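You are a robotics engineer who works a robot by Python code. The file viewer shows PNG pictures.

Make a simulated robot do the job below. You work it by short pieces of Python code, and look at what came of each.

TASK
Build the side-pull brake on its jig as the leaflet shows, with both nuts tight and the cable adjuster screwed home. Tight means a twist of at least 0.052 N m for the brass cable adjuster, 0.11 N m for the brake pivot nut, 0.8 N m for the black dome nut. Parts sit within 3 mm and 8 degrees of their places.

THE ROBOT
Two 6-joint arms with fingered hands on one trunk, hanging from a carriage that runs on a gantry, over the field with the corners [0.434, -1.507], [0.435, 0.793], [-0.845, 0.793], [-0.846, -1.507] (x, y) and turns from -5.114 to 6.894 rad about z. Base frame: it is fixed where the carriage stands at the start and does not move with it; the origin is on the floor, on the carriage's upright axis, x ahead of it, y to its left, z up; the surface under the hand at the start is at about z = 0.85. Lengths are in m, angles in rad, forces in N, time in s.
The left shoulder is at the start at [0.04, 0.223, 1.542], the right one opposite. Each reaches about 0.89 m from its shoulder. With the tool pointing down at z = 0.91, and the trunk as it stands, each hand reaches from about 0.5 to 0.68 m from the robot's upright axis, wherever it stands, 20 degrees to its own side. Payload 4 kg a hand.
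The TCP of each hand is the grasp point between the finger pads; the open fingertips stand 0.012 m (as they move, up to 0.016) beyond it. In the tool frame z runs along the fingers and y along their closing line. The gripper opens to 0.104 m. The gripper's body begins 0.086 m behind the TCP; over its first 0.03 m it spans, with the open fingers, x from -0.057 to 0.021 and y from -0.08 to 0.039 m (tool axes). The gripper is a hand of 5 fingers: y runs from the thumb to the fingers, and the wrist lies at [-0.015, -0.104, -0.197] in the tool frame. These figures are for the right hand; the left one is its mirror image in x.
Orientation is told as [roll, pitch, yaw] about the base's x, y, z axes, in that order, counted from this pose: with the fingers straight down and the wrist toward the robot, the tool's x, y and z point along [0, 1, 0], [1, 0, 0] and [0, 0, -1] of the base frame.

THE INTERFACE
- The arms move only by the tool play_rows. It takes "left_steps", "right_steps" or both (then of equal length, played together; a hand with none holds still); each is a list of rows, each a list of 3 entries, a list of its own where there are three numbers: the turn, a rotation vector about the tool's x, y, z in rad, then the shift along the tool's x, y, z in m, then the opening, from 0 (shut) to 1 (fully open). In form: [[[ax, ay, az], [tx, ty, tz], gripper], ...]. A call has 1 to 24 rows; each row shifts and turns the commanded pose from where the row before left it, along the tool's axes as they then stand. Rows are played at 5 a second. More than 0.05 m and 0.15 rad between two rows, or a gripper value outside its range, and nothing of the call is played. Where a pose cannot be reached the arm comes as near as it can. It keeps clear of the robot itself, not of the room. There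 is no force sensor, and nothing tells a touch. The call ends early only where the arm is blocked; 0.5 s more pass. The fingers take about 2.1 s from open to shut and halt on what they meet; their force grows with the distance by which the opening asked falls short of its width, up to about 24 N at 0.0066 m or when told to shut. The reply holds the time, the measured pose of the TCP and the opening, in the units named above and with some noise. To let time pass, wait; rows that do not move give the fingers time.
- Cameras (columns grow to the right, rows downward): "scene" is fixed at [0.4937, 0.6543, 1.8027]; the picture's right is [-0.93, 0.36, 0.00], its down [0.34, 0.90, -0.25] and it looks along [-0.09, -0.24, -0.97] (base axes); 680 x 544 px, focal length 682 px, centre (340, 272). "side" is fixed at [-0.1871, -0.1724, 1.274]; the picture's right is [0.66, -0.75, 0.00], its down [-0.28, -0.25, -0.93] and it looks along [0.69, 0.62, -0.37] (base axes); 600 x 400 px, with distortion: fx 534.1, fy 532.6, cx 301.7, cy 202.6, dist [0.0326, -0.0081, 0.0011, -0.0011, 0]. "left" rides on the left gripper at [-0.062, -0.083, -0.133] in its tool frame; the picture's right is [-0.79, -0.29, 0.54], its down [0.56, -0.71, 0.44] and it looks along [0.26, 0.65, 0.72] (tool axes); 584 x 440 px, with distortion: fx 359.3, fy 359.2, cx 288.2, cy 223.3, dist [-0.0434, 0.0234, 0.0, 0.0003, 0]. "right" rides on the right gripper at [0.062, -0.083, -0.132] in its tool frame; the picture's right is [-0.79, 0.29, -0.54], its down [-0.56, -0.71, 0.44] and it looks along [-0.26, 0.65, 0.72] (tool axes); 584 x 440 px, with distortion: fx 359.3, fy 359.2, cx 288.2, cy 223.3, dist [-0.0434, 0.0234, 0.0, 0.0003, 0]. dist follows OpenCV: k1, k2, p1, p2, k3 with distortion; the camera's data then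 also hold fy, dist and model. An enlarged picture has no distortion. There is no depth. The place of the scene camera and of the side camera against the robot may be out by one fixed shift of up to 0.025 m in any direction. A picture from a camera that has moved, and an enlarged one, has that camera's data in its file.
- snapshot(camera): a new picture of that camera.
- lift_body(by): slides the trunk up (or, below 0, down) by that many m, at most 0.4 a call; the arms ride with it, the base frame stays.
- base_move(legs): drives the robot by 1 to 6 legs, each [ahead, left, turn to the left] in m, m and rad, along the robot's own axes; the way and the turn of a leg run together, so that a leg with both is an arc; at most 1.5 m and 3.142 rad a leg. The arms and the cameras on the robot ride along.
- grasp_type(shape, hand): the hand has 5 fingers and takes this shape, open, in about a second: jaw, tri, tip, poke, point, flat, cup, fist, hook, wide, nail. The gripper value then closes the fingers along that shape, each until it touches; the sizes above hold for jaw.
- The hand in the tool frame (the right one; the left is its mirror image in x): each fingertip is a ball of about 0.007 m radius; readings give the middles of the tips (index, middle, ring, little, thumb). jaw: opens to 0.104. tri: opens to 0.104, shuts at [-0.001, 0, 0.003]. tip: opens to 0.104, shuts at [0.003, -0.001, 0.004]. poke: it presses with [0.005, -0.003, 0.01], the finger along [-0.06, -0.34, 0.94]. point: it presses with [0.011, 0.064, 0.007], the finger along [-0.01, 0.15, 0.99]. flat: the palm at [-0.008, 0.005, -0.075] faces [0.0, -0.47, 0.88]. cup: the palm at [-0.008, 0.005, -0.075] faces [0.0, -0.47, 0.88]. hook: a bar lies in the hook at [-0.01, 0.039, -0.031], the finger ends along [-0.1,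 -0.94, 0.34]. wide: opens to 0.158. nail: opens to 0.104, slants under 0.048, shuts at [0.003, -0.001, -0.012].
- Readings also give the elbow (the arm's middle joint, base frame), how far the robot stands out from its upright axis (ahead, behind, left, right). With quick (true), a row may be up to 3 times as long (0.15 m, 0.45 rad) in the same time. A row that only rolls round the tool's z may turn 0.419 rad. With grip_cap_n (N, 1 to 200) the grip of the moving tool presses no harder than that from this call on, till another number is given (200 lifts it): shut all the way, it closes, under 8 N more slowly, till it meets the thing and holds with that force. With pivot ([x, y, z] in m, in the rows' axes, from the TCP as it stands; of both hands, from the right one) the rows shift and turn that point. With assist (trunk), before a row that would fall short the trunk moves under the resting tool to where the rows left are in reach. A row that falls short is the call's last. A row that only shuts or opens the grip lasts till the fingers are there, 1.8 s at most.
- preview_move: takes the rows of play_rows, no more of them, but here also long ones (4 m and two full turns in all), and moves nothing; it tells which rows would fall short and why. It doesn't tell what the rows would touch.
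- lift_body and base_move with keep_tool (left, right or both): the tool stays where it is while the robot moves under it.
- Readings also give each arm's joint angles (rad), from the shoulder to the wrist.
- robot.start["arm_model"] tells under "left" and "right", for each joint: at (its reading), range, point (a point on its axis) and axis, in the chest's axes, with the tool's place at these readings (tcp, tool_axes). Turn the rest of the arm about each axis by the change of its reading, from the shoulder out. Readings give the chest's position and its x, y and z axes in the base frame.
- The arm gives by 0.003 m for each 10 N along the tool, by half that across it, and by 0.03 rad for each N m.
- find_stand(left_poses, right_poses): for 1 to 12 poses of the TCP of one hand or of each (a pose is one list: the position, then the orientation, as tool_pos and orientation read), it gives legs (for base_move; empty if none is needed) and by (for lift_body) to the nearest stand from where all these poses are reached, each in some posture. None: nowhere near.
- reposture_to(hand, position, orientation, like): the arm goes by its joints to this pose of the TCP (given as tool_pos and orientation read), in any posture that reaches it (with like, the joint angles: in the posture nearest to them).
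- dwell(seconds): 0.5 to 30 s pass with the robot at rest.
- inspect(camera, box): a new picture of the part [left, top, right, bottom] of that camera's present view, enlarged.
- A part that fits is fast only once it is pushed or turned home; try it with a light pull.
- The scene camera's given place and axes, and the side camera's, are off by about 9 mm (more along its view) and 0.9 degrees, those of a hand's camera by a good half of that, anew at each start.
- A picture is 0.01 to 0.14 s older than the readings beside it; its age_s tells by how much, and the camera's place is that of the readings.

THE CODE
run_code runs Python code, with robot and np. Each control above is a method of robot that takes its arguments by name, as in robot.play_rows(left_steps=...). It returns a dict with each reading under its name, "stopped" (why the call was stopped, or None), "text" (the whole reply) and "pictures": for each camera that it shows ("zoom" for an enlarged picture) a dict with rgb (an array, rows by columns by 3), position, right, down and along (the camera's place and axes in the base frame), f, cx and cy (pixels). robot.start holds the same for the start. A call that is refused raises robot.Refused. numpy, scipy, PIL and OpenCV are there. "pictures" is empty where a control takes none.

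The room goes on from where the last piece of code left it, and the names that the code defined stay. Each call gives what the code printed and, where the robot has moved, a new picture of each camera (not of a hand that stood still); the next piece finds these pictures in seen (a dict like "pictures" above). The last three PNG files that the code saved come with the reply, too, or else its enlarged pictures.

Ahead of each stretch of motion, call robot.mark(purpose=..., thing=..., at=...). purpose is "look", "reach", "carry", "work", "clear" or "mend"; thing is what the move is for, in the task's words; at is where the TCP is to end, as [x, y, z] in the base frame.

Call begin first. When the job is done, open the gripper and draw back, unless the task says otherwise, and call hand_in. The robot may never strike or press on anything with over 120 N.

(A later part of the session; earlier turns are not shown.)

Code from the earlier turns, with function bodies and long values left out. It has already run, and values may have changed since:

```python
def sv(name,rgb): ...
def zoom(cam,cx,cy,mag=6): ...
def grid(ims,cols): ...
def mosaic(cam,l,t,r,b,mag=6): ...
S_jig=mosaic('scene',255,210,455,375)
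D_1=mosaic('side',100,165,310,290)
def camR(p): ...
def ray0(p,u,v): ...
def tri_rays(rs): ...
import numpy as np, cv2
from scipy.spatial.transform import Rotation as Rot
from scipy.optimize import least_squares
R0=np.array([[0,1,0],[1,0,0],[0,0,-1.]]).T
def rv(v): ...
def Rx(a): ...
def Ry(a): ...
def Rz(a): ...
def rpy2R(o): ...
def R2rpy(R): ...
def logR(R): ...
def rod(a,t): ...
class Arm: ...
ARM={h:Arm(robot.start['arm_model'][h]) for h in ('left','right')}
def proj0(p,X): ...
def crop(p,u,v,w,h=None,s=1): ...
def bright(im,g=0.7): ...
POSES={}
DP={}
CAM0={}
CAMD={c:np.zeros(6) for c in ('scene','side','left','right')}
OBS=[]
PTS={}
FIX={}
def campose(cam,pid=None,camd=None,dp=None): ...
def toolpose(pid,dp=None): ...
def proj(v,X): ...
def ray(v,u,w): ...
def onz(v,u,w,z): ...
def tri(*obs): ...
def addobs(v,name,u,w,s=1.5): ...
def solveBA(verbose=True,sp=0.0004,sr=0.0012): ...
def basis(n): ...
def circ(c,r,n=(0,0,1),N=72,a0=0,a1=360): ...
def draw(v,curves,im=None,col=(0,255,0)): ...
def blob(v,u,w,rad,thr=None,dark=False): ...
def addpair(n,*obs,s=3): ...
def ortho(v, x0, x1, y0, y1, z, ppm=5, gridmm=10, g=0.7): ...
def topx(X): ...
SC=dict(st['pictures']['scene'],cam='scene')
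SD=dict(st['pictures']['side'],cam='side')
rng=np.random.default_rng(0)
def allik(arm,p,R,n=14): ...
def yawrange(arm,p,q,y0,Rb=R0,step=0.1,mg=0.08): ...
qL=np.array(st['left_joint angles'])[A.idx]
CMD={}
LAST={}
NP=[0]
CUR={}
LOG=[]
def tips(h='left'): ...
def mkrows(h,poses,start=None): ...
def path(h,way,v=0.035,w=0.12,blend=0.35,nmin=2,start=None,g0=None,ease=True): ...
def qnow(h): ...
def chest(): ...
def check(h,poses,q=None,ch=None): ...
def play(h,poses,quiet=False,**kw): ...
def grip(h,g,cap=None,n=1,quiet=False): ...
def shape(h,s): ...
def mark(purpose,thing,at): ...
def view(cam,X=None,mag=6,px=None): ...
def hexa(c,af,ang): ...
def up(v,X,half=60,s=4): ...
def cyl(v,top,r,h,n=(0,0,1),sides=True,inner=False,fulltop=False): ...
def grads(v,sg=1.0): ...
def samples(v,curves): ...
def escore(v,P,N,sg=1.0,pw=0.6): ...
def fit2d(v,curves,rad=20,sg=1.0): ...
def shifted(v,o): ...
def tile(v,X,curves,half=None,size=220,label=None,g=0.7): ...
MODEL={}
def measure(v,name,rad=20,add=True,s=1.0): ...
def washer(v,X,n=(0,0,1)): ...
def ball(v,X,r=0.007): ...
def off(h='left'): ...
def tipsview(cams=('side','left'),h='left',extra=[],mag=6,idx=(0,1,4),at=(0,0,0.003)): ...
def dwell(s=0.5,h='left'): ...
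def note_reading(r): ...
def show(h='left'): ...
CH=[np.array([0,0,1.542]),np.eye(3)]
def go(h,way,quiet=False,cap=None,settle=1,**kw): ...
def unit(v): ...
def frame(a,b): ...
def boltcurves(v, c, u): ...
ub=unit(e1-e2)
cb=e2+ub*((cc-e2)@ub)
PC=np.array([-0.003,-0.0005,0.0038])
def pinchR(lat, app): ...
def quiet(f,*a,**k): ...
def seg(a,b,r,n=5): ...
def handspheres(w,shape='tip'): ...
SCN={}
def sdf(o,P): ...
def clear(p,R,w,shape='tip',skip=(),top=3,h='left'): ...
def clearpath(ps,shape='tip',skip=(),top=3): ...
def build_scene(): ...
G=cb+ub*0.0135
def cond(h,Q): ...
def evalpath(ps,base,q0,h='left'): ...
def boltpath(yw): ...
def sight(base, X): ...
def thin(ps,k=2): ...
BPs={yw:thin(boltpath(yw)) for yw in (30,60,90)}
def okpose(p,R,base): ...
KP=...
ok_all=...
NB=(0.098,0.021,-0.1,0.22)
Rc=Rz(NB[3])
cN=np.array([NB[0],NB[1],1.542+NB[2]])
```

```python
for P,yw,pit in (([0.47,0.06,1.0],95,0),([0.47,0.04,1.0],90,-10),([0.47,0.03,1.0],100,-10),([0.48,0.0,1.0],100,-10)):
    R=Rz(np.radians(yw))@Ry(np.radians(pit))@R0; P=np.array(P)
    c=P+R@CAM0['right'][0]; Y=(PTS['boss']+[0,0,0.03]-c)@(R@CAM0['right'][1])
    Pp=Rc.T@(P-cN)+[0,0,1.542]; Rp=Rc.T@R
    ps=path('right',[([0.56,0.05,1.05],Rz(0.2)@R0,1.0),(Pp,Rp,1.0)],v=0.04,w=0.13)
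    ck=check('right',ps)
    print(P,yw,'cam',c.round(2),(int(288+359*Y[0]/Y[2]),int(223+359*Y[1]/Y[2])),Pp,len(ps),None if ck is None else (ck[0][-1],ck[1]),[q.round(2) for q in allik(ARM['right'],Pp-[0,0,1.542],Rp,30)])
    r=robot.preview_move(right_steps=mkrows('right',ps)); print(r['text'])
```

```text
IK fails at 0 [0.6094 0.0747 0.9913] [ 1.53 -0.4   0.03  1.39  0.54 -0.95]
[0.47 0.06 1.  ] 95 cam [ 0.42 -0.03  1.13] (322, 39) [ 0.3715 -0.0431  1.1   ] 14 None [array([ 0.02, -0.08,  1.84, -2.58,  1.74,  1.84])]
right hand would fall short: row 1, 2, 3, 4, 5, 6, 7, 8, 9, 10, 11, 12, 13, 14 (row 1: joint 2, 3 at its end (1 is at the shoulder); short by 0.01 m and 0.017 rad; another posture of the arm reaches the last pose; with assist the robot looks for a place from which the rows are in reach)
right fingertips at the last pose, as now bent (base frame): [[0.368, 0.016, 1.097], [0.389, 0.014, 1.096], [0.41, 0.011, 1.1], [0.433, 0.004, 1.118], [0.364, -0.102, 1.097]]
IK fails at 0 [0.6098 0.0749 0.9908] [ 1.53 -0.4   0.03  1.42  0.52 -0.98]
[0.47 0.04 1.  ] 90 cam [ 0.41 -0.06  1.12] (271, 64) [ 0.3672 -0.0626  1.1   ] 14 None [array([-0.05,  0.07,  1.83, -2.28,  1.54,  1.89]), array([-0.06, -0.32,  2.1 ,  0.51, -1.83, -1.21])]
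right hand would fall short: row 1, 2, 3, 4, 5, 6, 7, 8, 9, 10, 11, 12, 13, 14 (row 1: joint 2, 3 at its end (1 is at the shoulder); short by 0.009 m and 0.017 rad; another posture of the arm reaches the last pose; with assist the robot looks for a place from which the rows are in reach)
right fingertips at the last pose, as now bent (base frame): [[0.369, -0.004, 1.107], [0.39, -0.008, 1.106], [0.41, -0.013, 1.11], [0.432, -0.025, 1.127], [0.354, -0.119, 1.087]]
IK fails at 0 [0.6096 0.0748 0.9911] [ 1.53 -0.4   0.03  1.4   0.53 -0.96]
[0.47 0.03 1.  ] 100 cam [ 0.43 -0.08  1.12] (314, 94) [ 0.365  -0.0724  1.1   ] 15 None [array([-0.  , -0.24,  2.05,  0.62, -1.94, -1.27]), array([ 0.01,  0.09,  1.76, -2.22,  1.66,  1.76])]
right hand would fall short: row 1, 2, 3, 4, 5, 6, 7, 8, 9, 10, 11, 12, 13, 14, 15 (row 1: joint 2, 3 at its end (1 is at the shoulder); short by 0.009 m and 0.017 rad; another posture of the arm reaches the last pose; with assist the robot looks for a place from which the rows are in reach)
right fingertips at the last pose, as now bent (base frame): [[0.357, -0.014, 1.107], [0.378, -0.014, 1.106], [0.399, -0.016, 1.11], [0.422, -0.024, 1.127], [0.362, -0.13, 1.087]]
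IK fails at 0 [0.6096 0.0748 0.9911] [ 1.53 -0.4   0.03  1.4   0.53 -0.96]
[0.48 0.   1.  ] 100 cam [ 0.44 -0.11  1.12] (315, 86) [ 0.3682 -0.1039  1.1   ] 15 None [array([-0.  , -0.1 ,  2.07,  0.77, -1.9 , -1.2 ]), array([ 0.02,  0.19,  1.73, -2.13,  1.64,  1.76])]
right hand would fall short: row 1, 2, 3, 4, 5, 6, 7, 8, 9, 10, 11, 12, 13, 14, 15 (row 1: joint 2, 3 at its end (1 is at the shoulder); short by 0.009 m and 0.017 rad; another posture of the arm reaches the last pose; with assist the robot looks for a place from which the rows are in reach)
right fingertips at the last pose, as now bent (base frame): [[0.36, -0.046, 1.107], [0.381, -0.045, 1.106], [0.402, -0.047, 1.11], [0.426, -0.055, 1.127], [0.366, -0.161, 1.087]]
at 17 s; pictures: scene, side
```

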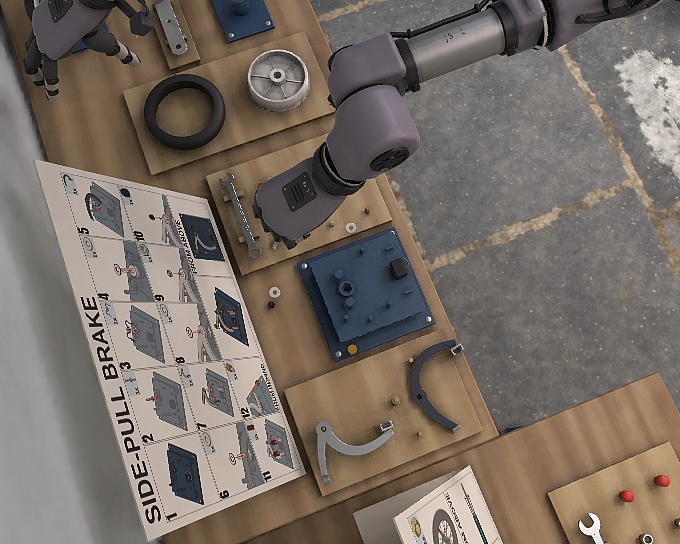

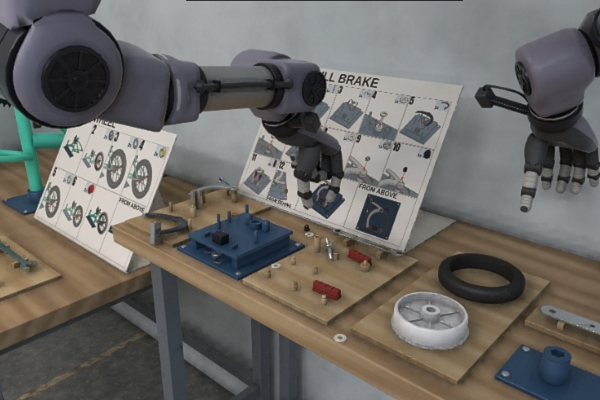

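```python
print('table back edge',onz(SC,20,80,0.85),onz(SC,45,158,0.85),onz(SD,500,250,0.85),onz(SD,590,268,0.85))
qr=qnow('right')
def jpath(q0,q1,h='right'):
    out=[]
    for f in np.linspace(0,1,21):
        p,R=ARM[h].fk(q0+(q1-q0)*f); p=p+[0,0,1.542]
        S=np.vstack(list(handspheres(0.104,'tri').values())); P=p+(S[:,:3]*[-1,1,1])@R.T
        out.append((*p,(P[:,0]+S[:,3]).max(),(P[:,1]+S[:,3]).max(),(P[:,2]-S[:,3]).min()))
    return np.array(out)
for P,yw,pit in (([0.47,0.03,1.0],100,-10),([0.47,0.04,1.0],90,-10),([0.47,0.0,1.02],0,0)):
    R=Rz(np.radians(yw))@Ry(np.radians(pit))@R0; P=np.array(P); Pp=Rc.T@(P-cN)+[0,0,1.542]; Rp=Rc.T@R
    for q in allik(ARM['right'],Pp-[0,0,1.542],Rp,40):
        o=jpath(qr,q); print(yw,q.round(2),'max x',o[:,3].max().round(3),'max y',o[:,4].max().round(3),'min z',o[:,5].min().round(3)); print(o[::4].round(2))
```

```text
table back edge [ 0.7415 -0.0417  0.85  ] [0.7401 0.1001 0.85  ] [0.6632 0.1404 0.85  ] [0.6982 0.0064 0.85  ]
100 [ 0.01  0.09  1.76 -2.22  1.66  1.76] max x 0.765 max y 0.173 min z 0.953
[[ 0.62  0.08  0.98  0.69  0.17  0.97]
 [ 0.7  -0.14  1.02  0.76  0.03  0.98]
 [ 0.72 -0.25  1.22  0.74 -0.09  1.08]
 [ 0.62 -0.16  1.37  0.66 -0.11  1.14]
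 [ 0.48 -0.02  1.28  0.51  0.02  1.18]
 [ 0.36 -0.07  1.1   0.43  0.    1.08]]
100 [-0.   -0.24  2.05  0.62 -1.94 -1.27] max x 0.775 max y 0.173 min z 0.97
[[ 0.62  0.08  0.98  0.69  0.17  0.97]
 [ 0.71  0.1   1.07  0.77  0.15  1.02]
 [ 0.7   0.12  1.15  0.74  0.15  1.09]
 [ 0.61  0.11  1.17  0.64  0.15  1.1 ]
 [ 0.49  0.05  1.13  0.53  0.11  1.08]
 [ 0.36 -0.07  1.1   0.43  0.    1.08]]
90 [-0.05  0.07  1.83 -2.28  1.54  1.89] max x 0.766 max y 0.173 min z 0.952
[[ 0.62  0.08  0.98  0.69  0.17  0.97]
 [ 0.7  -0.13  1.02  0.76  0.04  0.97]
 [ 0.72 -0.24  1.21  0.74 -0.08  1.07]
 [ 0.62 -0.15  1.36  0.65 -0.11  1.14]
 [ 0.48 -0.01  1.28  0.51  0.03  1.18]
 [ 0.37 -0.06  1.1   0.43  0.01  1.08]]
90 [-0.06 -0.32  2.1   0.51 -1.83 -1.21] max x 0.769 max y 0.173 min z 0.97
[[ 0.62  0.08  0.98  0.69  0.17  0.97]
 [ 0.71  0.11  1.06  0.77  0.16  1.02]
 [ 0.69  0.13  1.14  0.73  0.16  1.08]
 [ 0.61  0.12  1.16  0.64  0.16  1.1 ]
 [ 0.5   0.05  1.12  0.53  0.11  1.08]
 [ 0.37 -0.06  1.1   0.43  0.01  1.08]]
at 17 s; pictures: none, as the robot has not moved
```

```python
SCN['wall']=('box',[0.735,-1,0],[1,1,3])
R=Rz(np.radians(100))@Ry(np.radians(-10))@R0; P=np.array([0.47,0.03,1.0]); Pp=Rc.T@(P-cN)+[0,0,1.542]; Rp=Rc.T@R
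mark('mend','brake centre bolt',CMD['left'][0]+[-0.11,0,0])
r=robot.base_move(legs=[[-0.11,0,0]]); note_reading(r)
for k in ('stopped','left_tool_pos','left_orientation','right_tool_pos','robot x, y, heading','chest position','chest axes','stands out'): print(k,r[k])
if not r['stopped']:
    tgt=Pp+[-0.11,0,0]
    mark('clear','right hand',tgt)
    r=robot.reposture_to(hand='right',position=[float(k) for k in tgt],orientation=[float(k) for k in R2rpy(Rp)],like=[0.0,-0.24,0.0,2.05,0.62,-1.94,-1.27]); note_reading(r); print(r['text'])
```

```text
stopped None
left_tool_pos [0.3217, 0.3574, 0.9534]
left_orientation [0.0, 0.001, -0.001]
right_tool_pos [0.5057, 0.08, 0.9809]
robot x, y, heading [-0.1137, 0.0, -0.002]
chest position [-0.1114, -0.0003, 1.5417]
chest axes [[1.0, 0.0001, -0.0001], [-0.0001, 1.0, 0.0], [0.0001, 0.0, 1.0]]
stands out [0.694, 0.094, 0.42, 0.295]
Traceback (most recent call last):
  File "code37", line 10, in <module>
    r=robot.reposture_to(hand='right',position=[float(k) for k in tgt],orientation=[float(k) for k in R2rpy(Rp)],like=[0.0,-0.24,0.0,2.05,0.62,-1.94,-1.27]); note_reading(r); print(r['text'])
Refused: it found no way there; nothing moved
at 19 s; pictures: scene, right, left, side
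```

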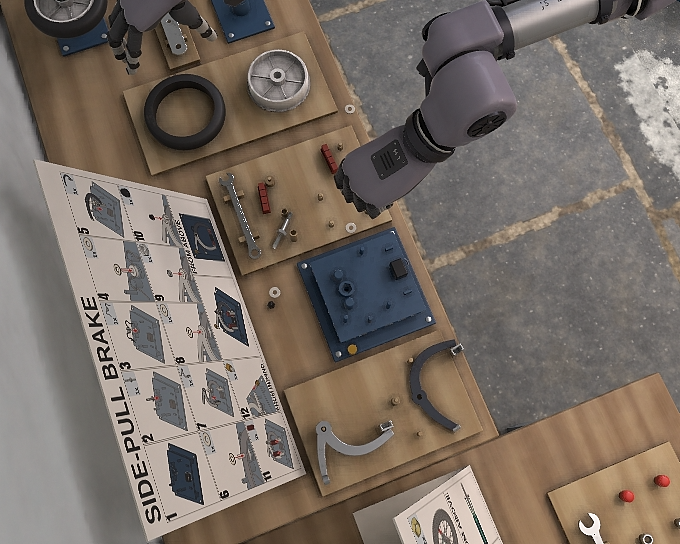

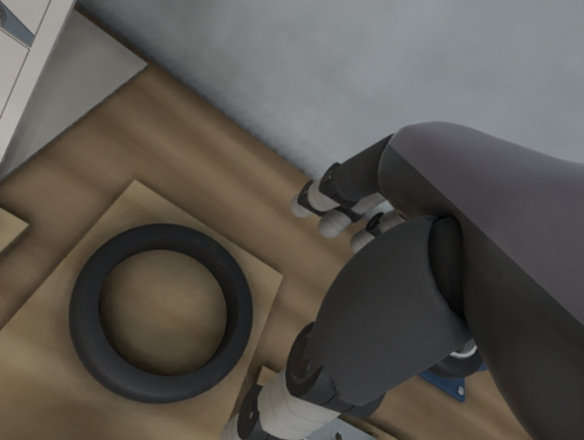

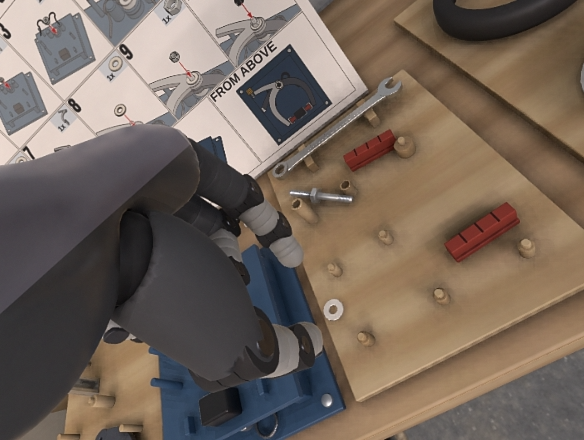

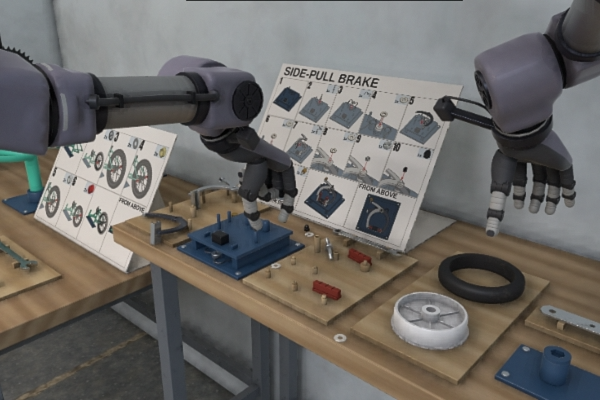

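```python
CH[0]=np.array([-0.111,0,1.542])
for h in CMD: CMD[h]=(CMD[h][0]+[-0.111,0,0],CMD[h][1])
for h in CMD: POSES[CUR[h]]=CMD[h]
qf=np.array([0.0,-0.24,2.05,0.62,-1.94,-1.27]); A=ARM['right']
def dev(q0,q1):
    P=np.array([A.fk(q0+(q1-q0)*f)[0] for f in np.linspace(0,1,21)]); a,b=P[0],P[-1]
    t=np.clip((P-a)@(b-a)/((b-a)@(b-a)),0,1); return np.linalg.norm(P-a-t[:,None]*(b-a),axis=1).max(),min(a[2],b[2])-P[:,2].min()
for qm in ([0.1,-0.25,1.5,1.0,-1.3,-1.5],[0.0,-0.2,1.4,0.9,-1.2,-1.2],[0.1,-0.2,1.6,0.7,-1.4,-1.1],[-0.1,-0.2,1.6,0.7,-1.4,-1.0],[0.1,-0.2,1.8,0.6,-1.6,-1.2],[0.2,-0.2,1.9,0.6,-1.8,-1.2]):
    qm=np.array(qm); p,R=A.fk(qm); o=jpath(qr,qm)
    ps=path('right',[(Pp+[-0.111,0,0],Rp,1.0)],start=(p+CH[0],R)); ck=quiet(check,'right',ps,q=qm,ch=CH)
    print(qm,(p+CH[0]).round(2),np.degrees(R2rpy(R)).round(),np.round(dev(qr,qm),3),'maxx',(o[:,3].max()-0.111).round(3),'maxy',o[:,4].max().round(3),'minz',o[:,5].min().round(3),None if ck is None else (ck[0][-1].round(2),round(ck[1],2)))
```

```text
[ 0.1  -0.25  1.5   1.   -1.3  -1.5 ] [0.35 0.05 1.03] [ -3. -36.  77.] [0.111 0.   ] maxx 0.643 maxy 0.173 minz 0.969 (array([-0.  , -0.24,  2.05,  0.62, -1.94, -1.27]), np.float64(0.07))
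[ 0.  -0.2  1.4  0.9 -1.2 -1.2] [0.28 0.01 0.94] [ 20. -22.  55.] [0.056 0.   ] maxx 0.626 maxy 0.173 minz 0.907 (array([-0.  , -0.24,  2.05,  0.62, -1.94, -1.27]), np.float64(0.07))
[ 0.1 -0.2  1.6  0.7 -1.4 -1.1] [ 0.34 -0.03  1.02] [  9. -17.  63.] [0.12 0.  ] maxx 0.653 maxy 0.173 minz 0.97 (array([-0.  , -0.24,  2.05,  0.62, -1.94, -1.27]), np.float64(0.07))
[-0.1 -0.2  1.6  0.7 -1.4 -1. ] [ 0.22 -0.03  0.95] [23. -9. 56.] [0.064 0.   ] maxx 0.629 maxy 0.173 minz 0.924 (array([-0.  , -0.24,  2.05,  0.62, -1.94, -1.27]), np.float64(0.07))
[ 0.1 -0.2  1.8  0.6 -1.6 -1.2] [ 0.34 -0.07  1.06] [ -2. -11.  74.] [0.162 0.   ] maxx 0.665 maxy 0.173 minz 0.97 (array([-0.  , -0.24,  2.05,  0.62, -1.94, -1.27]), np.float64(0.07))
[ 0.2 -0.2  1.9  0.6 -1.8 -1.2] [ 0.35 -0.08  1.13] [-6. -9. 81.] [0.216 0.   ] maxx 0.68 maxy 0.173 minz 0.97 (array([-0.  , -0.24,  2.05,  0.62, -1.94, -1.27]), np.float64(0.07))
at 19 s; pictures: none, as the robot has not moved
```

```python
best=[]
for k in range(4000):
    qm=np.array([0.05,-0.2,1.85,0.65,-1.65,-1.3])+rng.uniform(-1,1,6)*[0.2,0.1,0.25,0.4,0.2,0.3]
    p,R=A.fk(qm); P=cN+Rc@p; R=Rc@R
    if P[2]<0.975 or P[1]>0.07 or P[0]>0.56: continue
    c=P+R@CAM0['right'][0]; Y=(PTS['boss']+[0,0,0.02]-c)@(R@CAM0['right'][1]); px=(288+359*Y[0]/Y[2],223+359*Y[1]/Y[2])
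    if not(150<px[0]<330 and 60<px[1]<110): continue
    d=dev(qr,qm)
    if d[0]<0.18: best.append((np.linalg.norm(Y),d[0],qm,P,np.degrees(R2rpy(R)),px,c))
best.sort(key=lambda b:b[0])
for b in best[:5]: print([np.round(k,2) for k in b])
qm=best[0][2]; p,R=A.fk(qm); o=jpath(qr,qm); print('maxx',(o[:,3].max()-0.111).round(3),'maxy',o[:,4].max().round(3),'minz',o[:,5].min().round(3))
```

```text
[np.float64(0.54), np.float64(0.16), array([-0.08, -0.26,  2.02,  0.65, -1.59, -1.12]), array([0.49, 0.06, 0.99]), array([  1.22, -18.04,  80.99]), array([191.63,  66.84]), array([ 0.42, -0.05,  1.09])]
[np.float64(0.55), np.float64(0.16), array([-0.1 , -0.29,  2.02,  0.59, -1.62, -1.54]), array([0.5 , 0.06, 0.98]), array([-16.84, -13.71, 100.02]), array([269.59,  65.77]), array([ 0.42, -0.06,  1.07])]
[np.float64(0.55), np.float64(0.16), array([-0.02, -0.18,  1.92,  0.79, -1.6 , -1.34]), array([0.51, 0.07, 0.98]), array([ -7.09, -20.36,  95.52]), array([234.62,  87.94]), array([ 0.44, -0.06,  1.07])]
[np.float64(0.55), np.float64(0.17), array([-0.12, -0.29,  2.09,  0.69, -1.66, -1.49]), array([0.48, 0.07, 1.  ]), array([-16.04, -18.87, 100.93]), array([246.21, 108.69]), array([ 0.41, -0.06,  1.08])]
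[np.float64(0.55), np.float64(0.16), array([-0.07, -0.26,  2.01,  0.66, -1.72, -1.27]), array([0.47, 0.06, 0.98]), array([ -1.48, -16.22,  93.15]), array([263.5 ,  93.64]), array([ 0.42, -0.06,  1.08])]
maxx 0.656 maxy 0.173 minz 0.97
at 19 s; pictures: none, as the robot has not moved
```

```python
qm=best[4][2]; p,R=A.fk(qm); tgt=p+CH[0]; o=jpath(qr,qm); print('maxx',(o[:,3].max()-0.111).round(3),'minz',o[:,5].min())
mark('clear','right hand',tgt)
r=robot.reposture_to(hand='right',position=[float(k) for k in tgt],orientation=[float(k) for k in R2rpy(R)],like=[float(k) for k in np.insert(qm,2,0)])
CMD['right']=(tgt,R); note_reading(r); show('right'); print(r['right_joint angles'])
if not r['stopped']:
    mark('mend','brake centre bolt',CMD['left'][0])
    r=robot.base_move(legs=[[0.21,0.0,0.22]],keep_tool='left'); note_reading(r)
    for k in ('stopped','left_tool_pos','left_orientation','right_tool_pos','robot x, y, heading','chest position','chest axes'): print(k,r[k])
    if not r['stopped']:
        r=robot.lift_body(by=-0.10,keep_tool='left'); note_reading(r); print(r['text'])
```

```text
maxx 0.655 minz 0.9700406490089556
right11 t 25.6 cmd [ 0.2641 -0.0444  1.0792] rpy [ -1.6 -16.3  80.5] w 0.1038 | read-cmd [ 0.1 -0.7 -0.1] fk-cmd [ 0.3 -0.1 -0.6] rot [ 1. -2. -1.] 
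[-0.051, 0.044, 0.0, 1.696, -2.185, 1.457, 1.716]
stopped None
left_tool_pos [0.3202, 0.3584, 0.9548]
left_orientation [0.0, -0.003, 0.002]
right_tool_pos [0.4714, 0.062, 1.079]
robot x, y, heading [0.0975, 0.0215, 0.221]
chest position [0.0941, 0.0223, 1.5423]
chest axes [[0.9755, 0.22, 0.0001], [-0.22, 0.9755, 0.0], [-0.0001, -0.0001, 1.0]]
time_s: 32.5
left_tool_pos: [0.3199, 0.3584, 0.9553]
left_orientation: [0.0, -0.003, 0.002]
left_width: 0.0322
left_shape: tip
left_fingertips: [[-0.0071, 0.0225, 0.0045], [0.0103, -0.004, -0.0474], [0.0265, -0.0078, -0.0545], [0.0415, -0.01, -0.0625], [0.0005, -0.023, 0.0027]]
left_joint angles: [-0.588, 0.19, 0.0, 2.302, 0.222, -1.056, -0.106]
left_elbow: [-0.0892, 0.2759, 1.1445]
right_tool_pos: [0.4705, 0.0616, 0.9795]
right_orientation: [-0.027, -0.285, 1.626]
right_width: 0.1038
right_shape: jaw
right_fingertips: [[0.0112, 0.0577, 0.0025], [-0.0098, 0.0583, 0.0038], [-0.0308, 0.0591, 0.0002], [-0.0547, 0.0553, -0.0176], [-0.0003, -0.0592, 0.0024]]
right_joint angles: [-0.051, 0.044, 0.0, 1.696, -2.183, 1.457, 1.716]
right_elbow: [0.1982, -0.1962, 1.0994]
trunk travel left (down, up): [-0.615, 0.185]
robot x, y, heading: [0.0975, 0.0215, 0.221]
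stands out: [0.446, 0.187, 0.356, 0.29]
chest position: [0.0939, 0.0232, 1.4419]
chest axes: [[0.9755, 0.2198, 0.0], [-0.2198, 0.9755, 0.0], [0.0, 0.0, 1.0]]
at 33 s; pictures: scene, right, left, side
```

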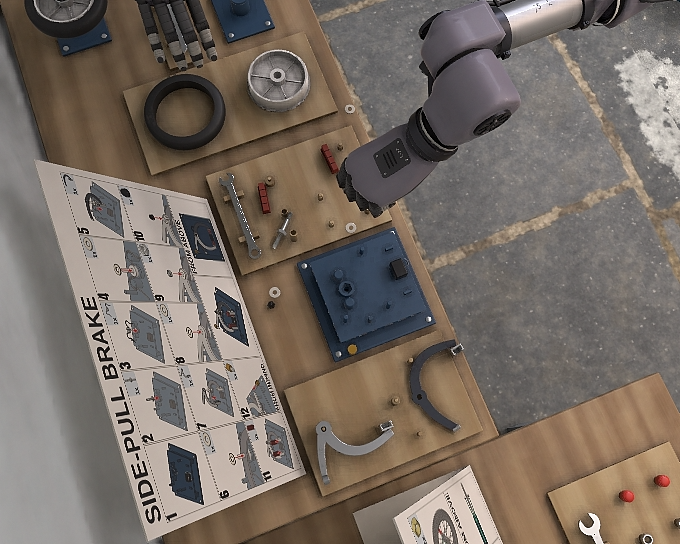

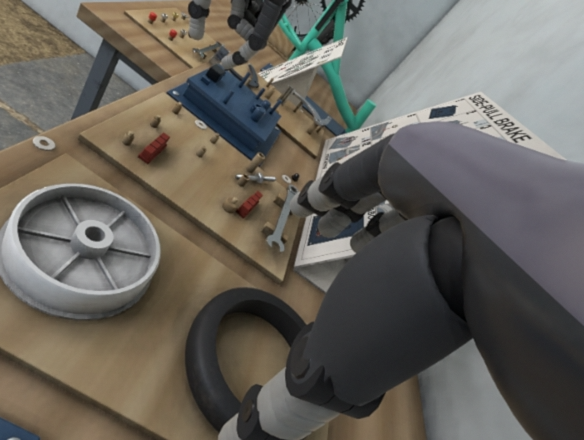

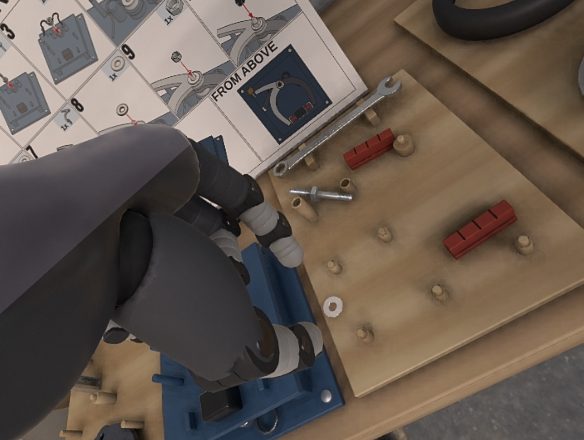

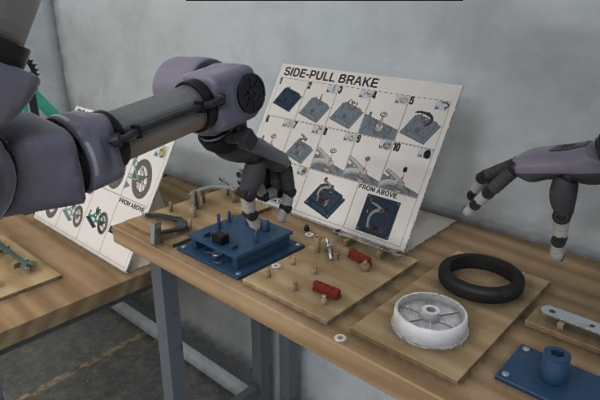

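```python
lib6=r'''
EP={}; EPOCH={'left':0,'right':0}; EG={}; EREF=np.array([0.4,0.45,0.9]); ESIG={}
def note_reading(r):
    LAST.clear(); LAST.update(r); NP[0]+=1
    for h in('left','right'):
        if h+'_tool_pos' in r:
            old=CUR.get(h)
            if h=='right' and old in POSES and POSES[old] is CMD[h]: continue
            pid=f'{h}{NP[0]}'; POSES[pid]=CMD[h]; CUR[h]=pid; EP[pid]=(h,EPOCH[h])
    LOG.append({k:v for k,v in r.items() if k not in('pictures','text')}|{'cmd':{h:CMD[h] for h in CMD},'n':NP[0]})
def new_epoch(h,sp=0.0012,sr=0.002):
    c,Rc=chest(); c=c-np.array([-0.0003,0.0009,-0.001])*0; u,_,vt=np.linalg.svd(Rc); Rc=u@vt
    CH[0],CH[1]=c,Rc
    p,R=ARM[h].fk(qnow(h)); pf=c+Rc@p; pr=np.array(LAST[h+'_tool_pos'])
    CMD[h]=((pf+pr)/2,rv(0.5*logR(rpy2R(LAST[h+'_orientation'])@(Rc@R).T))@Rc@R); EPOCH[h]+=1
    pid=f'{h}{NP[0]}e'; POSES[pid]=CMD[h]; CUR[h]=pid; EP[pid]=(h,EPOCH[h]); ESIG[h,EPOCH[h]]=[sp]*3+[sr]*3
    print(h,'fk',pf,'read',pr)
def applyG(g,p,R):
    Q=rv(g[3:]); return EREF+Q@(p-EREF)+g[:3],Q@R
def solveBA(verbose=True,sp=0.0003,sr=0.0008):
    names=sorted({o[2] for o in OBS if o[2] not in FIX})
    for n in names:
        if n not in PTS:
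            rs=[]
            for o in OBS:
                if o[2]==n:
                    c,R=campose(o[0],o[1]); d=R@np.array([o[3],o[4],1]); rs.append((c,d/np.linalg.norm(d)))
            PTS[n]=tri_rays(rs)[0]
    pids=sorted({o[1] for o in OBS if o[1] is not None}|{FIX[o[2]][0] for o in OBS if o[2] in FIX})
    eps=sorted({EP[i] for i in pids if EP.get(i) in ESIG})
    cams=['scene','side','left','right']
    x0=np.concatenate([CAMD[c] for c in cams]+[DP.get(i,np.zeros(6)) for i in pids]+[np.zeros(6) for e in eps]+[PTS[n] for n in names])
    pi={i:24+6*k for k,i in enumerate(pids)}; ei={e:24+6*len(pids)+6*k for k,e in enumerate(eps)}; n0=24+6*len(pids)+6*len(eps); ni={n:n0+3*k for k,n in enumerate(names)}
    sig=np.concatenate([[.017]*3,[.012]*3,[.017]*3,[.012]*3,[.004]*3,[.008]*3,[.004]*3,[.008]*3]+[[sp*LOOSE.get(i,1)]*3+[sr*LOOSE.get(i,1)]*3 for i in pids]+[ESIG[e] for e in eps])
    mean=np.zeros(len(sig))
    for e in eps: mean[ei[e]:ei[e]+6]=-EG.get(e,np.zeros(6))
    keys=sorted({(o[0],o[1]) for o in OBS},key=str); ki=np.array([keys.index((o[0],o[1])) for o in OBS])
    UV=np.array([o[3:5] for o in OBS]); SG=np.array([o[5] for o in OBS])
    free=[j for j,o in enumerate(OBS) if o[2] not in FIX]; fixd=[j for j,o in enumerate(OBS) if o[2] in FIX]
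    fi=np.array([ni[OBS[j][2]] for j in free])
    def res(x):
        D=np.array([x[pi[i]:pi[i]+6] for i in pids]); Q=Rot.from_rotvec(D[:,3:]).as_matrix(); TP={}
        GQ={e:rv(x[ei[e]+3:ei[e]+6]) for e in eps}
        for k,i in enumerate(pids):
            p,R=POSES[i]; e=EP.get(i)
            if e in ei: p=EREF+GQ[e]@(p-EREF)+x[ei[e]:ei[e]+3]; R=GQ[e]@R
            TP[i]=(p+D[k,:3],Q[k]@R)
        CC={c:(CAM0[c][0]+x[6*k:6*k+3],rv(x[6*k+3:6*k+6])@CAM0[c][1]) for k,c in enumerate(cams)}
        Cs=[];Rs=[]
        for c,i in keys:
            a,B=CC[c]
            if i is not None: p,R=TP[i]; a,B=p+R@a,R@B
            Cs.append(a);Rs.append(B)
        Cs=np.array(Cs)[ki];Rs=np.array(Rs)[ki]; X=np.zeros((len(OBS),3)); X[free]=x[fi[:,None]+np.arange(3)]
        for j in fixd: i,t=FIX[OBS[j][2]]; X[j]=TP[i][0]+TP[i][1]@t
        Y=np.einsum('ni,nij->nj',X-Cs,Rs)
        return np.r_[((Y[:,:2]/Y[:,2:]-UV)/SG[:,None]).ravel(),(x[:len(sig)]-mean)/sig]
    s=least_squares(res,x0,x_scale=1e-3,loss='soft_l1',f_scale=2.0,max_nfev=15)
    x=s.x; r=res(x)[:2*len(OBS)].reshape(-1,2)
    for k,c in enumerate(cams): CAMD[c]=x[6*k:6*k+6].copy()
    for i in pids: DP[i]=x[pi[i]:pi[i]+6].copy()
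    for n in names: PTS[n]=x[ni[n]:ni[n]+3].copy()
    for e in eps:
        g=x[ei[e]:ei[e]+6]; EG[e]=EG.get(e,np.zeros(6))+g
        for i in POSES:
            if EP.get(i)==e: POSES[i]=applyG(g,*POSES[i])
        if EPOCH[e[0]]==e[1]: CMD[e[0]]=POSES[CUR[e[0]]] if EP.get(CUR[e[0]])==e else applyG(g,*CMD[e[0]])
    if verbose:
        C=np.linalg.inv(s.jac.T@s.jac); sd=np.sqrt(np.diag(C))
        print('rms',np.sqrt((r**2).mean()).round(2),'n',len(OBS),'boss',PTS['boss'],(sd[ni['boss']:ni['boss']+3]*1000).round(1))
        k=2; print('leftcam',(CAMD['left']*1000).round(1),(sd[6*k:6*k+6]*1000).round(1),'G',{e:(EG[e]*1000).round(1) for e in eps if e==('left',EPOCH['left'])},'dp',(DP.get(CUR['left'],np.zeros(6))*1000).round(1))
        for o,e in zip(OBS,r):
            if np.abs(e).max()>3: print('  big',o[:3],e.round(1))
LOOSE={'left2':3,'left0':1.5}
def see(cam,names,rad=30,add=True,s=1.0,cols=6,file='b.png'):
    ims=[measure(view(cam,PTS[k]),k,rad,add,s) for k in names]
    if file: sv(file,grid(ims,min(cols,len(ims))))
    return ims
'''
open('lib6.py','w').write(lib6); exec(lib6)
new_epoch('left'); new_epoch('right',0.002,0.004)
MODEL['peg1']=MODEL['pegS']
MODEL['tubeT']=MODEL['tube']; PTS['tubeT']=np.array([0.434,0.3585,0.8867])
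for k in('post1','post2','post3','post4'): MODEL[k]=lambda v,X:cyl(v,X,0.0026,0)+cyl(v,X,0.0026,0.008)[2:]
MODEL['wheelhub']=lambda v,X:[circ(X,0.0052),circ(X,0.012)]
ims=see('left',['w2','rivD','tube','tubeT','pegS','ring','peg1'],40,add=False,file=None)+see('right',['w2','w3','tube','tubeT','pegS','boss','rivD','wheelhub','ring'],50,add=False,file=None)
sv('b.png',grid(ims,6))
```

```text
left fk [0.3197 0.3589 0.9547] read [0.3199 0.3584 0.9553]
right fk [0.4698 0.0626 0.9789] read [0.4705 0.0616 0.9795]
at 33 s; pictures: b.png
```

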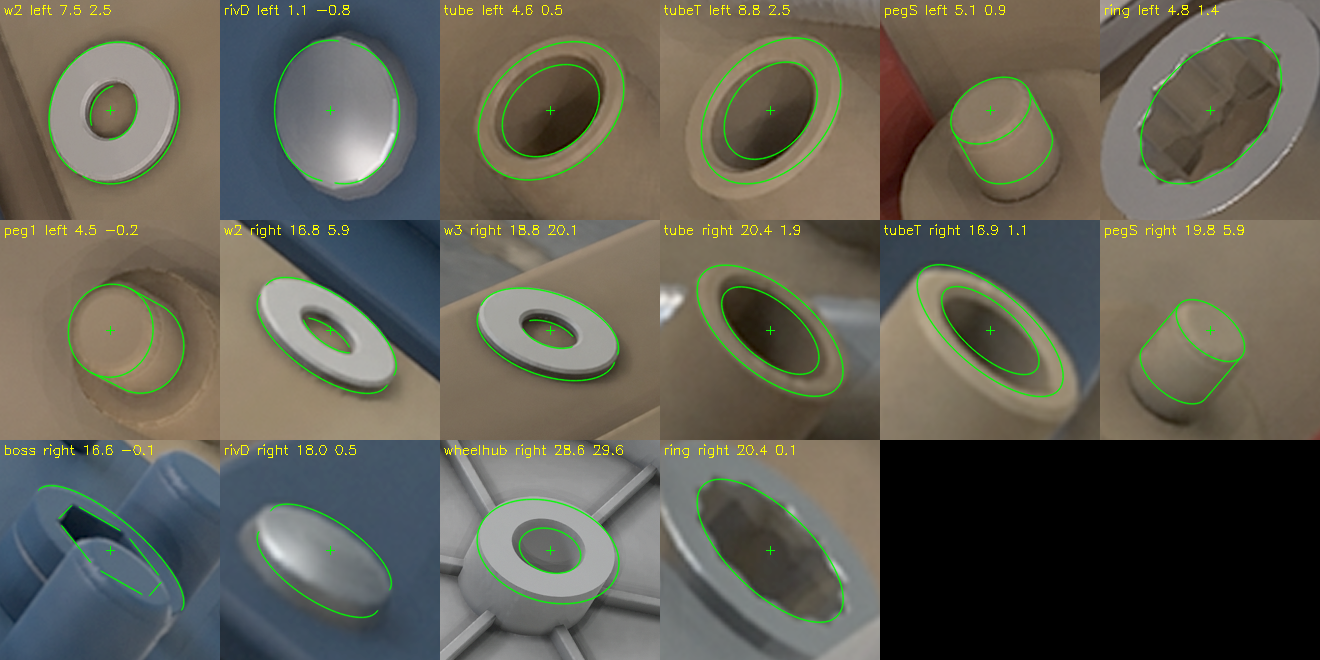

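```python
MODEL['tubeT']=lambda v,X:[circ(X,0.0036),circ(X,0.0052)]
MODEL['tube']=lambda v,X:[circ(X,0.0034),circ(X,0.0048)]
OBS[:]=[(o[:5]+(o[5]*2.5,)) if o[2].startswith('riv') else o for o in OBS]
see('left',['w2','tube','tubeT','pegS','ring','peg1'],15,file=None); see('left',['rivD'],10,s=3,file=None)
see('right',['w2','w3','tube','tubeT','pegS','boss','ring'],30,file=None); see('right',['rivD','wheelhub'],35,s=3,file=None)
see('scene',['tubeT'],6,file=None); see('side',['tubeT'],6,file=None)
solveBA()
ims=see('right',['post1','post2','post3'],6,file=None)+see('side',['post1','post2','post3','post4'],4,file=None)+see('scene',['post1','post2','post3','post4'],4,file=None)
sv('b.png',grid(ims,6)); solveBA()
def fitpose(views,curvef,c,R,free=(0,1,2,3,4,5),steps=(0.0008,0.0003,0.0001),L=0.02,sg=1.0):
    # coordinate/pattern search of a rigid pose on edge strength in several views
    def sc(c,R):
        s=0
        for v in views:
            P,N=samples(v,curvef(v,c,R)); s+=float(escore(v,P[None],N,sg)[0])
        return s
    from scipy.optimize import minimize
    for stp in steps:
        def f(x):
            d=np.zeros(6); d[list(free)]=x*stp; return -sc(c+d[:3],R@rv(d[3:]/L))
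        n=len(free); r=minimize(f,np.zeros(n),method='Nelder-Mead',options=dict(initial_simplex=np.vstack([np.zeros(n),np.eye(n)]),xatol=0.05,fatol=1e-4,maxfev=400))
        d=np.zeros(6); d[list(free)]=r.x*stp; c,R=c+d[:3],R@rv(d[3:]/L)
    return c,R,-r.fun
def boltm(v,c,R):
    u=R[:,2]; return boltcurves(v,c,u)+cyl(v,c+u*0.0338,0.0029,0,u)*0
VB=[view(c,cb+ub*0.003,6 if c!='left' else 5) for c in('scene','side','left','right')]
Rb=frame(ub,np.array([0,0,1.]))[:,[1,2,0]]
cb2,Rb2,s=fitpose(VB,boltm,cb,Rb,free=(0,1,2,3,4)); print(cb,cb2,ub,Rb2[:,2])
sv('a.png',grid([tile(v,cb2,boltm(v,cb2,Rb2)+[circ(cb2+Rb2[:,2]*k,0.0065,Rb2[:,2]) for k in(0.0022,-0.0022)],size=400) for v in VB],4))
```

```text
rms 0.36 n 102 boss [0.3948 0.4638 0.8947] [1.  0.9 1. ]
leftcam [-4.2 -4.8 -5.5 -4.  14.5 -3.4] [0.8 1.  0.9 2.6 2.7 3.5] G {('left', 1): array([ 0.3,  0.3,  0.4,  0.5, -0.4, -0.1])} dp [ 0.   0.   0.   0.1 -0.1 -0. ]
rms 0.43 n 105 boss [0.3949 0.4638 0.8948] [1.  0.9 1. ]
leftcam [-4.2 -5.  -5.5 -4.6 14.8 -2.8] [0.8 0.9 0.9 2.6 2.7 3.5] G {('left', 1): array([ 0.3,  0.4,  0.3,  0.5, -0.5, -0. ])} dp [ 0.   0.   0.   0.1 -0.1 -0. ]
[0.4488 0.3457 0.8647] [0.4489 0.3456 0.8651] [-0.6899 -0.717  -0.0995] [-0.6919 -0.713  -0.1137]
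at 33 s; pictures: b.png, a.png
```

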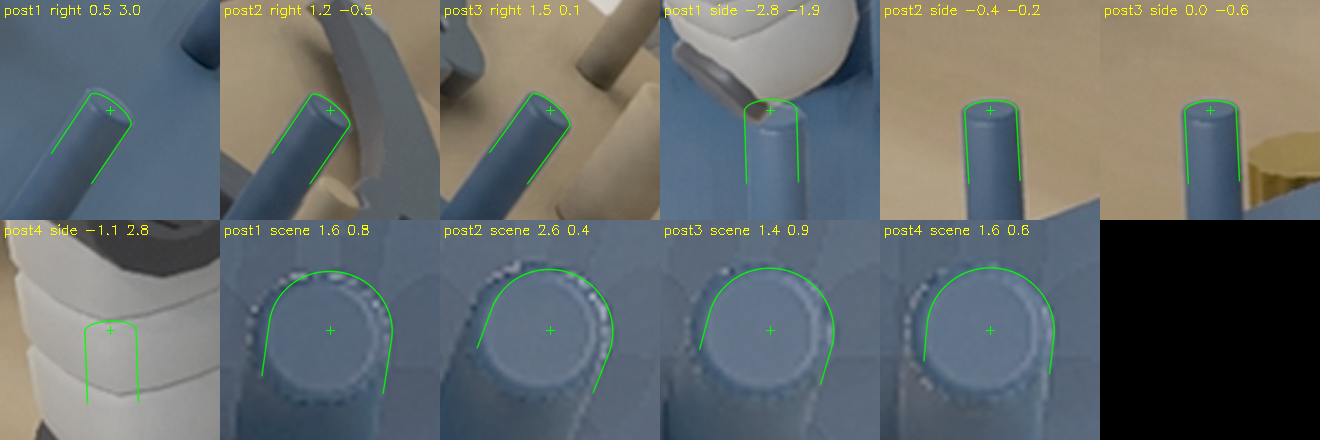

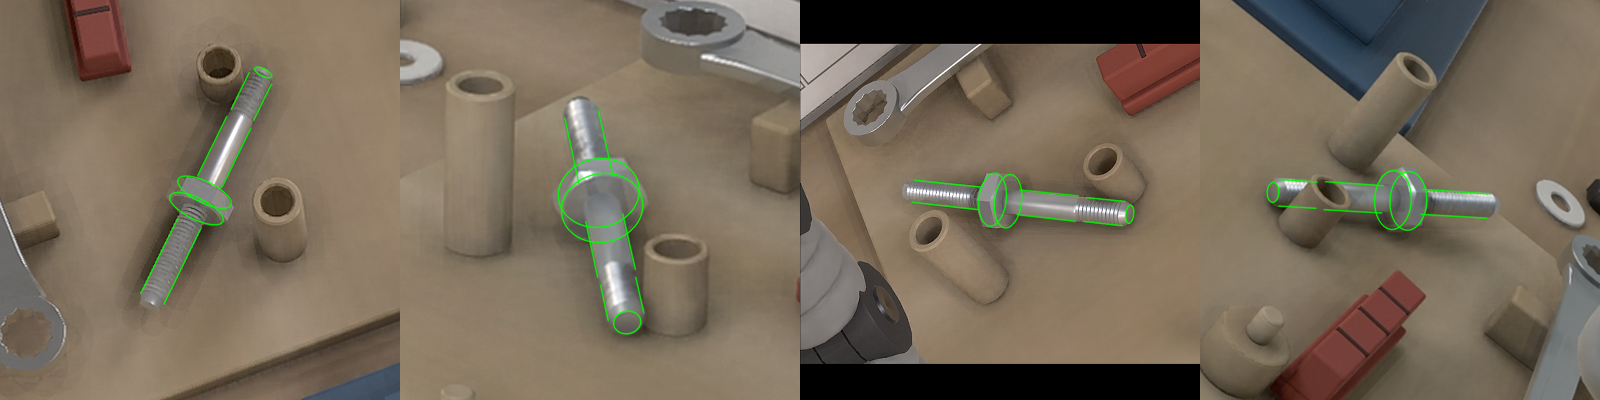

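```python
OBS[:]=[o for o in OBS if not(o[2].startswith('post') and (o[0]=='scene' or (o[0]=='side' and o[2] in('post1','post4'))))]
for k,u,w in(('post1',643,229),('post2',807,556),('post3',693,647),('post4',545,641)): addobs(S_jig,k,u,w,2)
addobs(D_1,'post1',935,398,2); addobs(D_1,'post4',879,239,2)
solveBA(); build_scene(); SCN['wall']=('box',[0.735,-1,0],[1,1,3]); SCN['tubeT']=('cyl',*PTS['tubeT'][:2],0.0052,PTS['tubeT'][2])
ub=Rb2[:,2]; cb=cb2-ub*0.001; uh=unit([ub[0],ub[1],0]); lat=np.cross([0,0,1],uh)*-1; print(lat)
t=np.radians(40); Rg=pinchR(-lat,-uh*np.sin(t)+np.array([0,0,-np.cos(t)])); G=cb+ub*0.0148; print(G); G[2]=0.8662; pg=G-Rg@PC
app=unit(uh*np.sin(0.45)+[0,0,np.cos(0.45)])
ps=path('left',[(pg+app*0.06,Rg,0.125),(pg+app*0.025,Rg,0.125)],v=0.025)
print(clearpath(ps),clearpath(path('left',[(pg,Rg,0.125)],start=(pg+app*0.025,Rg),g0=0.125,v=0.003),skip=('trayA',)))
ck=check('left',ps); print(ck[0][-1],ck[1],cond('left',ck[0]).min())
mark('mend','brake centre bolt',pg+app*0.025)
play('left',ps+[ps[-1]]*2); print(tips())
vv=tipsview(cams=('side','left','right'),idx=(0,4),at=(0,0,0.012),extra=[lambda v:circ(cb,0.0065,ub),G])
```

```text
rms 0.36 n 105 boss [0.3949 0.4638 0.8947] [1.  0.9 1. ]
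leftcam [-4.1 -4.9 -5.4 -4.5 14.5 -3. ] [0.8 1.  0.9 2.6 2.7 3.5] G {('left', 1): array([ 0.3,  0.3,  0.3,  0.4, -0.4, -0.1])} dp [ 0.   0.   0.   0.1 -0.1 -0. ]
[-0.7176  0.6964 -0.    ]
[0.4393 0.3357 0.8635]
[(11.8, 'index', 'tubeS', 10), (12.2, 'thumb', 'tubeT', 10), (15.1, 'index', 'padB', 10)] [(1.7, 'index', 'padB', 10), (1.7, 'thumb', 'tubeT', 10), (2.4, 'index', 'tubeS', 6)]
[-0.4478 -0.1221  1.9093  0.3983 -0.4206 -1.3016] 0.21859784636224422 0.0838496479108644
left14 t 35.2 cmd [0.4311 0.3284 0.8935] rpy [ 37.6 -14.7 -31.3] w 0.0151 | read-cmd [-0.4  0.6 -0.2] fk-cmd [-1.7  0.  -2.2] rot [ 0.  4. -2.] 
[[-0.0074  0.0134  0.0039]
 [ 0.0103 -0.004  -0.0474]
 [ 0.0265 -0.0078 -0.0545]
 [ 0.0415 -0.01   -0.0625]
 [-0.0003 -0.0142  0.0031]]
at 35 s; pictures: scene, left, side, a.png
```

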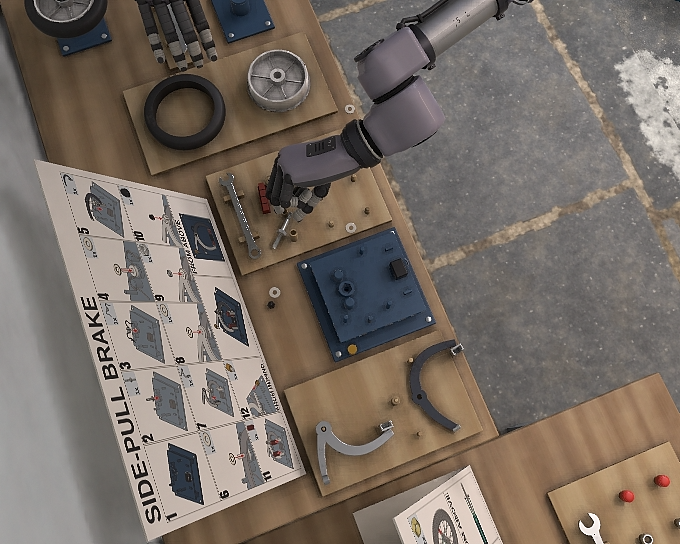

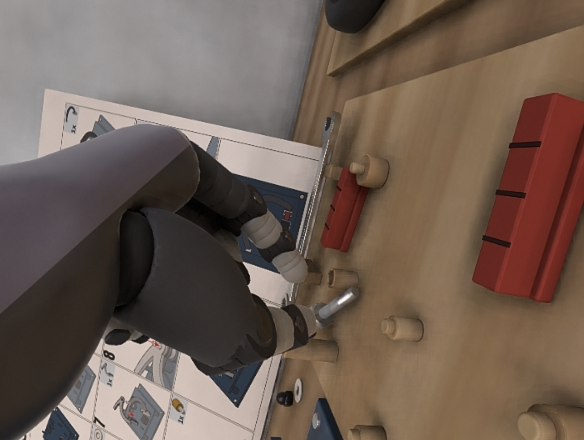

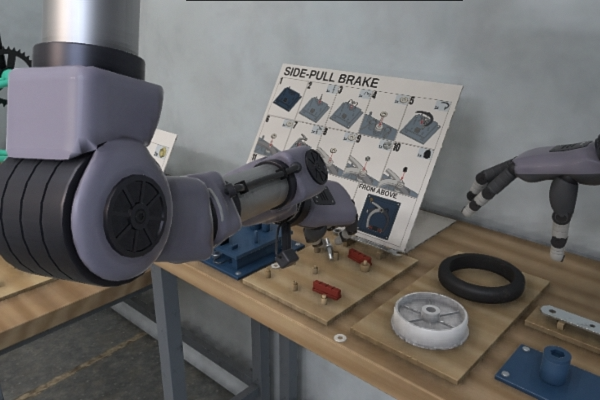

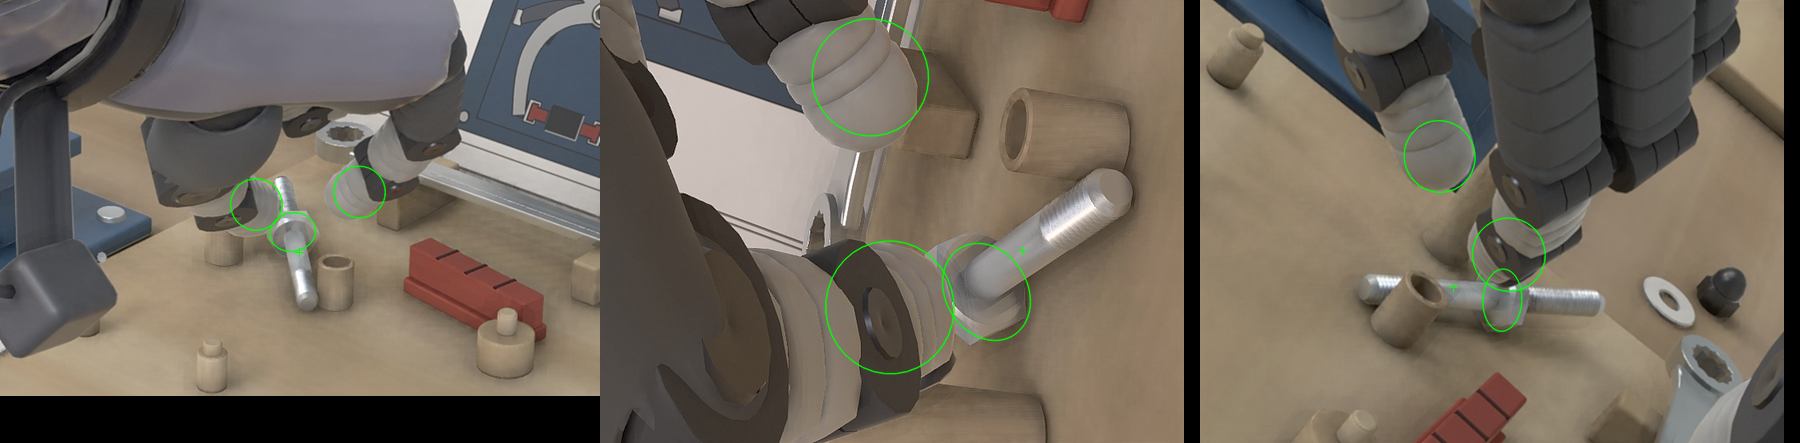

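```python
dwell(0.5); print(tips())
PTS['peg3']=np.array([SCN['peg2'][1],SCN['peg2'][2],SCN['peg2'][4]]); MODEL['peg3']=MODEL['pegS']
ims=see('left',['tube','pegS','peg3','w1'],30,file=None)+see('side',['peg3'],6,file=None)+see('right',['peg3'],10,file=None)+see('scene',['peg3'],6,add=False,file=None)
sv('b.png',grid(ims,7)); solveBA()
vv=tipsview(cams=('side','left','right'),idx=(0,4),at=(0,0,0.012),extra=[lambda v:circ(cb,0.0065,ub),G])
```

```text
left15 t 35.7 cmd [0.4311 0.3284 0.8935] rpy [ 37.6 -14.7 -31.3] w 0.0153 | read-cmd [-0.5  0.6 -0.1] fk-cmd [-1.7  0.3 -2.2] rot [ 1.  5. -2.] 
[[-0.0074  0.0134  0.0039]
 [ 0.0103 -0.004  -0.0474]
 [ 0.0265 -0.0078 -0.0545]
 [ 0.0415 -0.01   -0.0625]
 [-0.0003 -0.0142  0.0031]]
rms 0.5 n 111 boss [0.3948 0.4634 0.895 ] [0.8 0.6 0.8]
leftcam [-4.4 -5.3 -5.9 -6.  13.4 -3.2] [0.7 0.6 0.7 2.4 2.5 2.9] G {('left', 1): array([-0.1,  0.2, -0.1,  0.1,  1.4, -1. ])} dp [-0.5 -0.2 -0.3 -0.   0.6 -0.5]
at 36 s; pictures: scene, side, b.png, a.png
```

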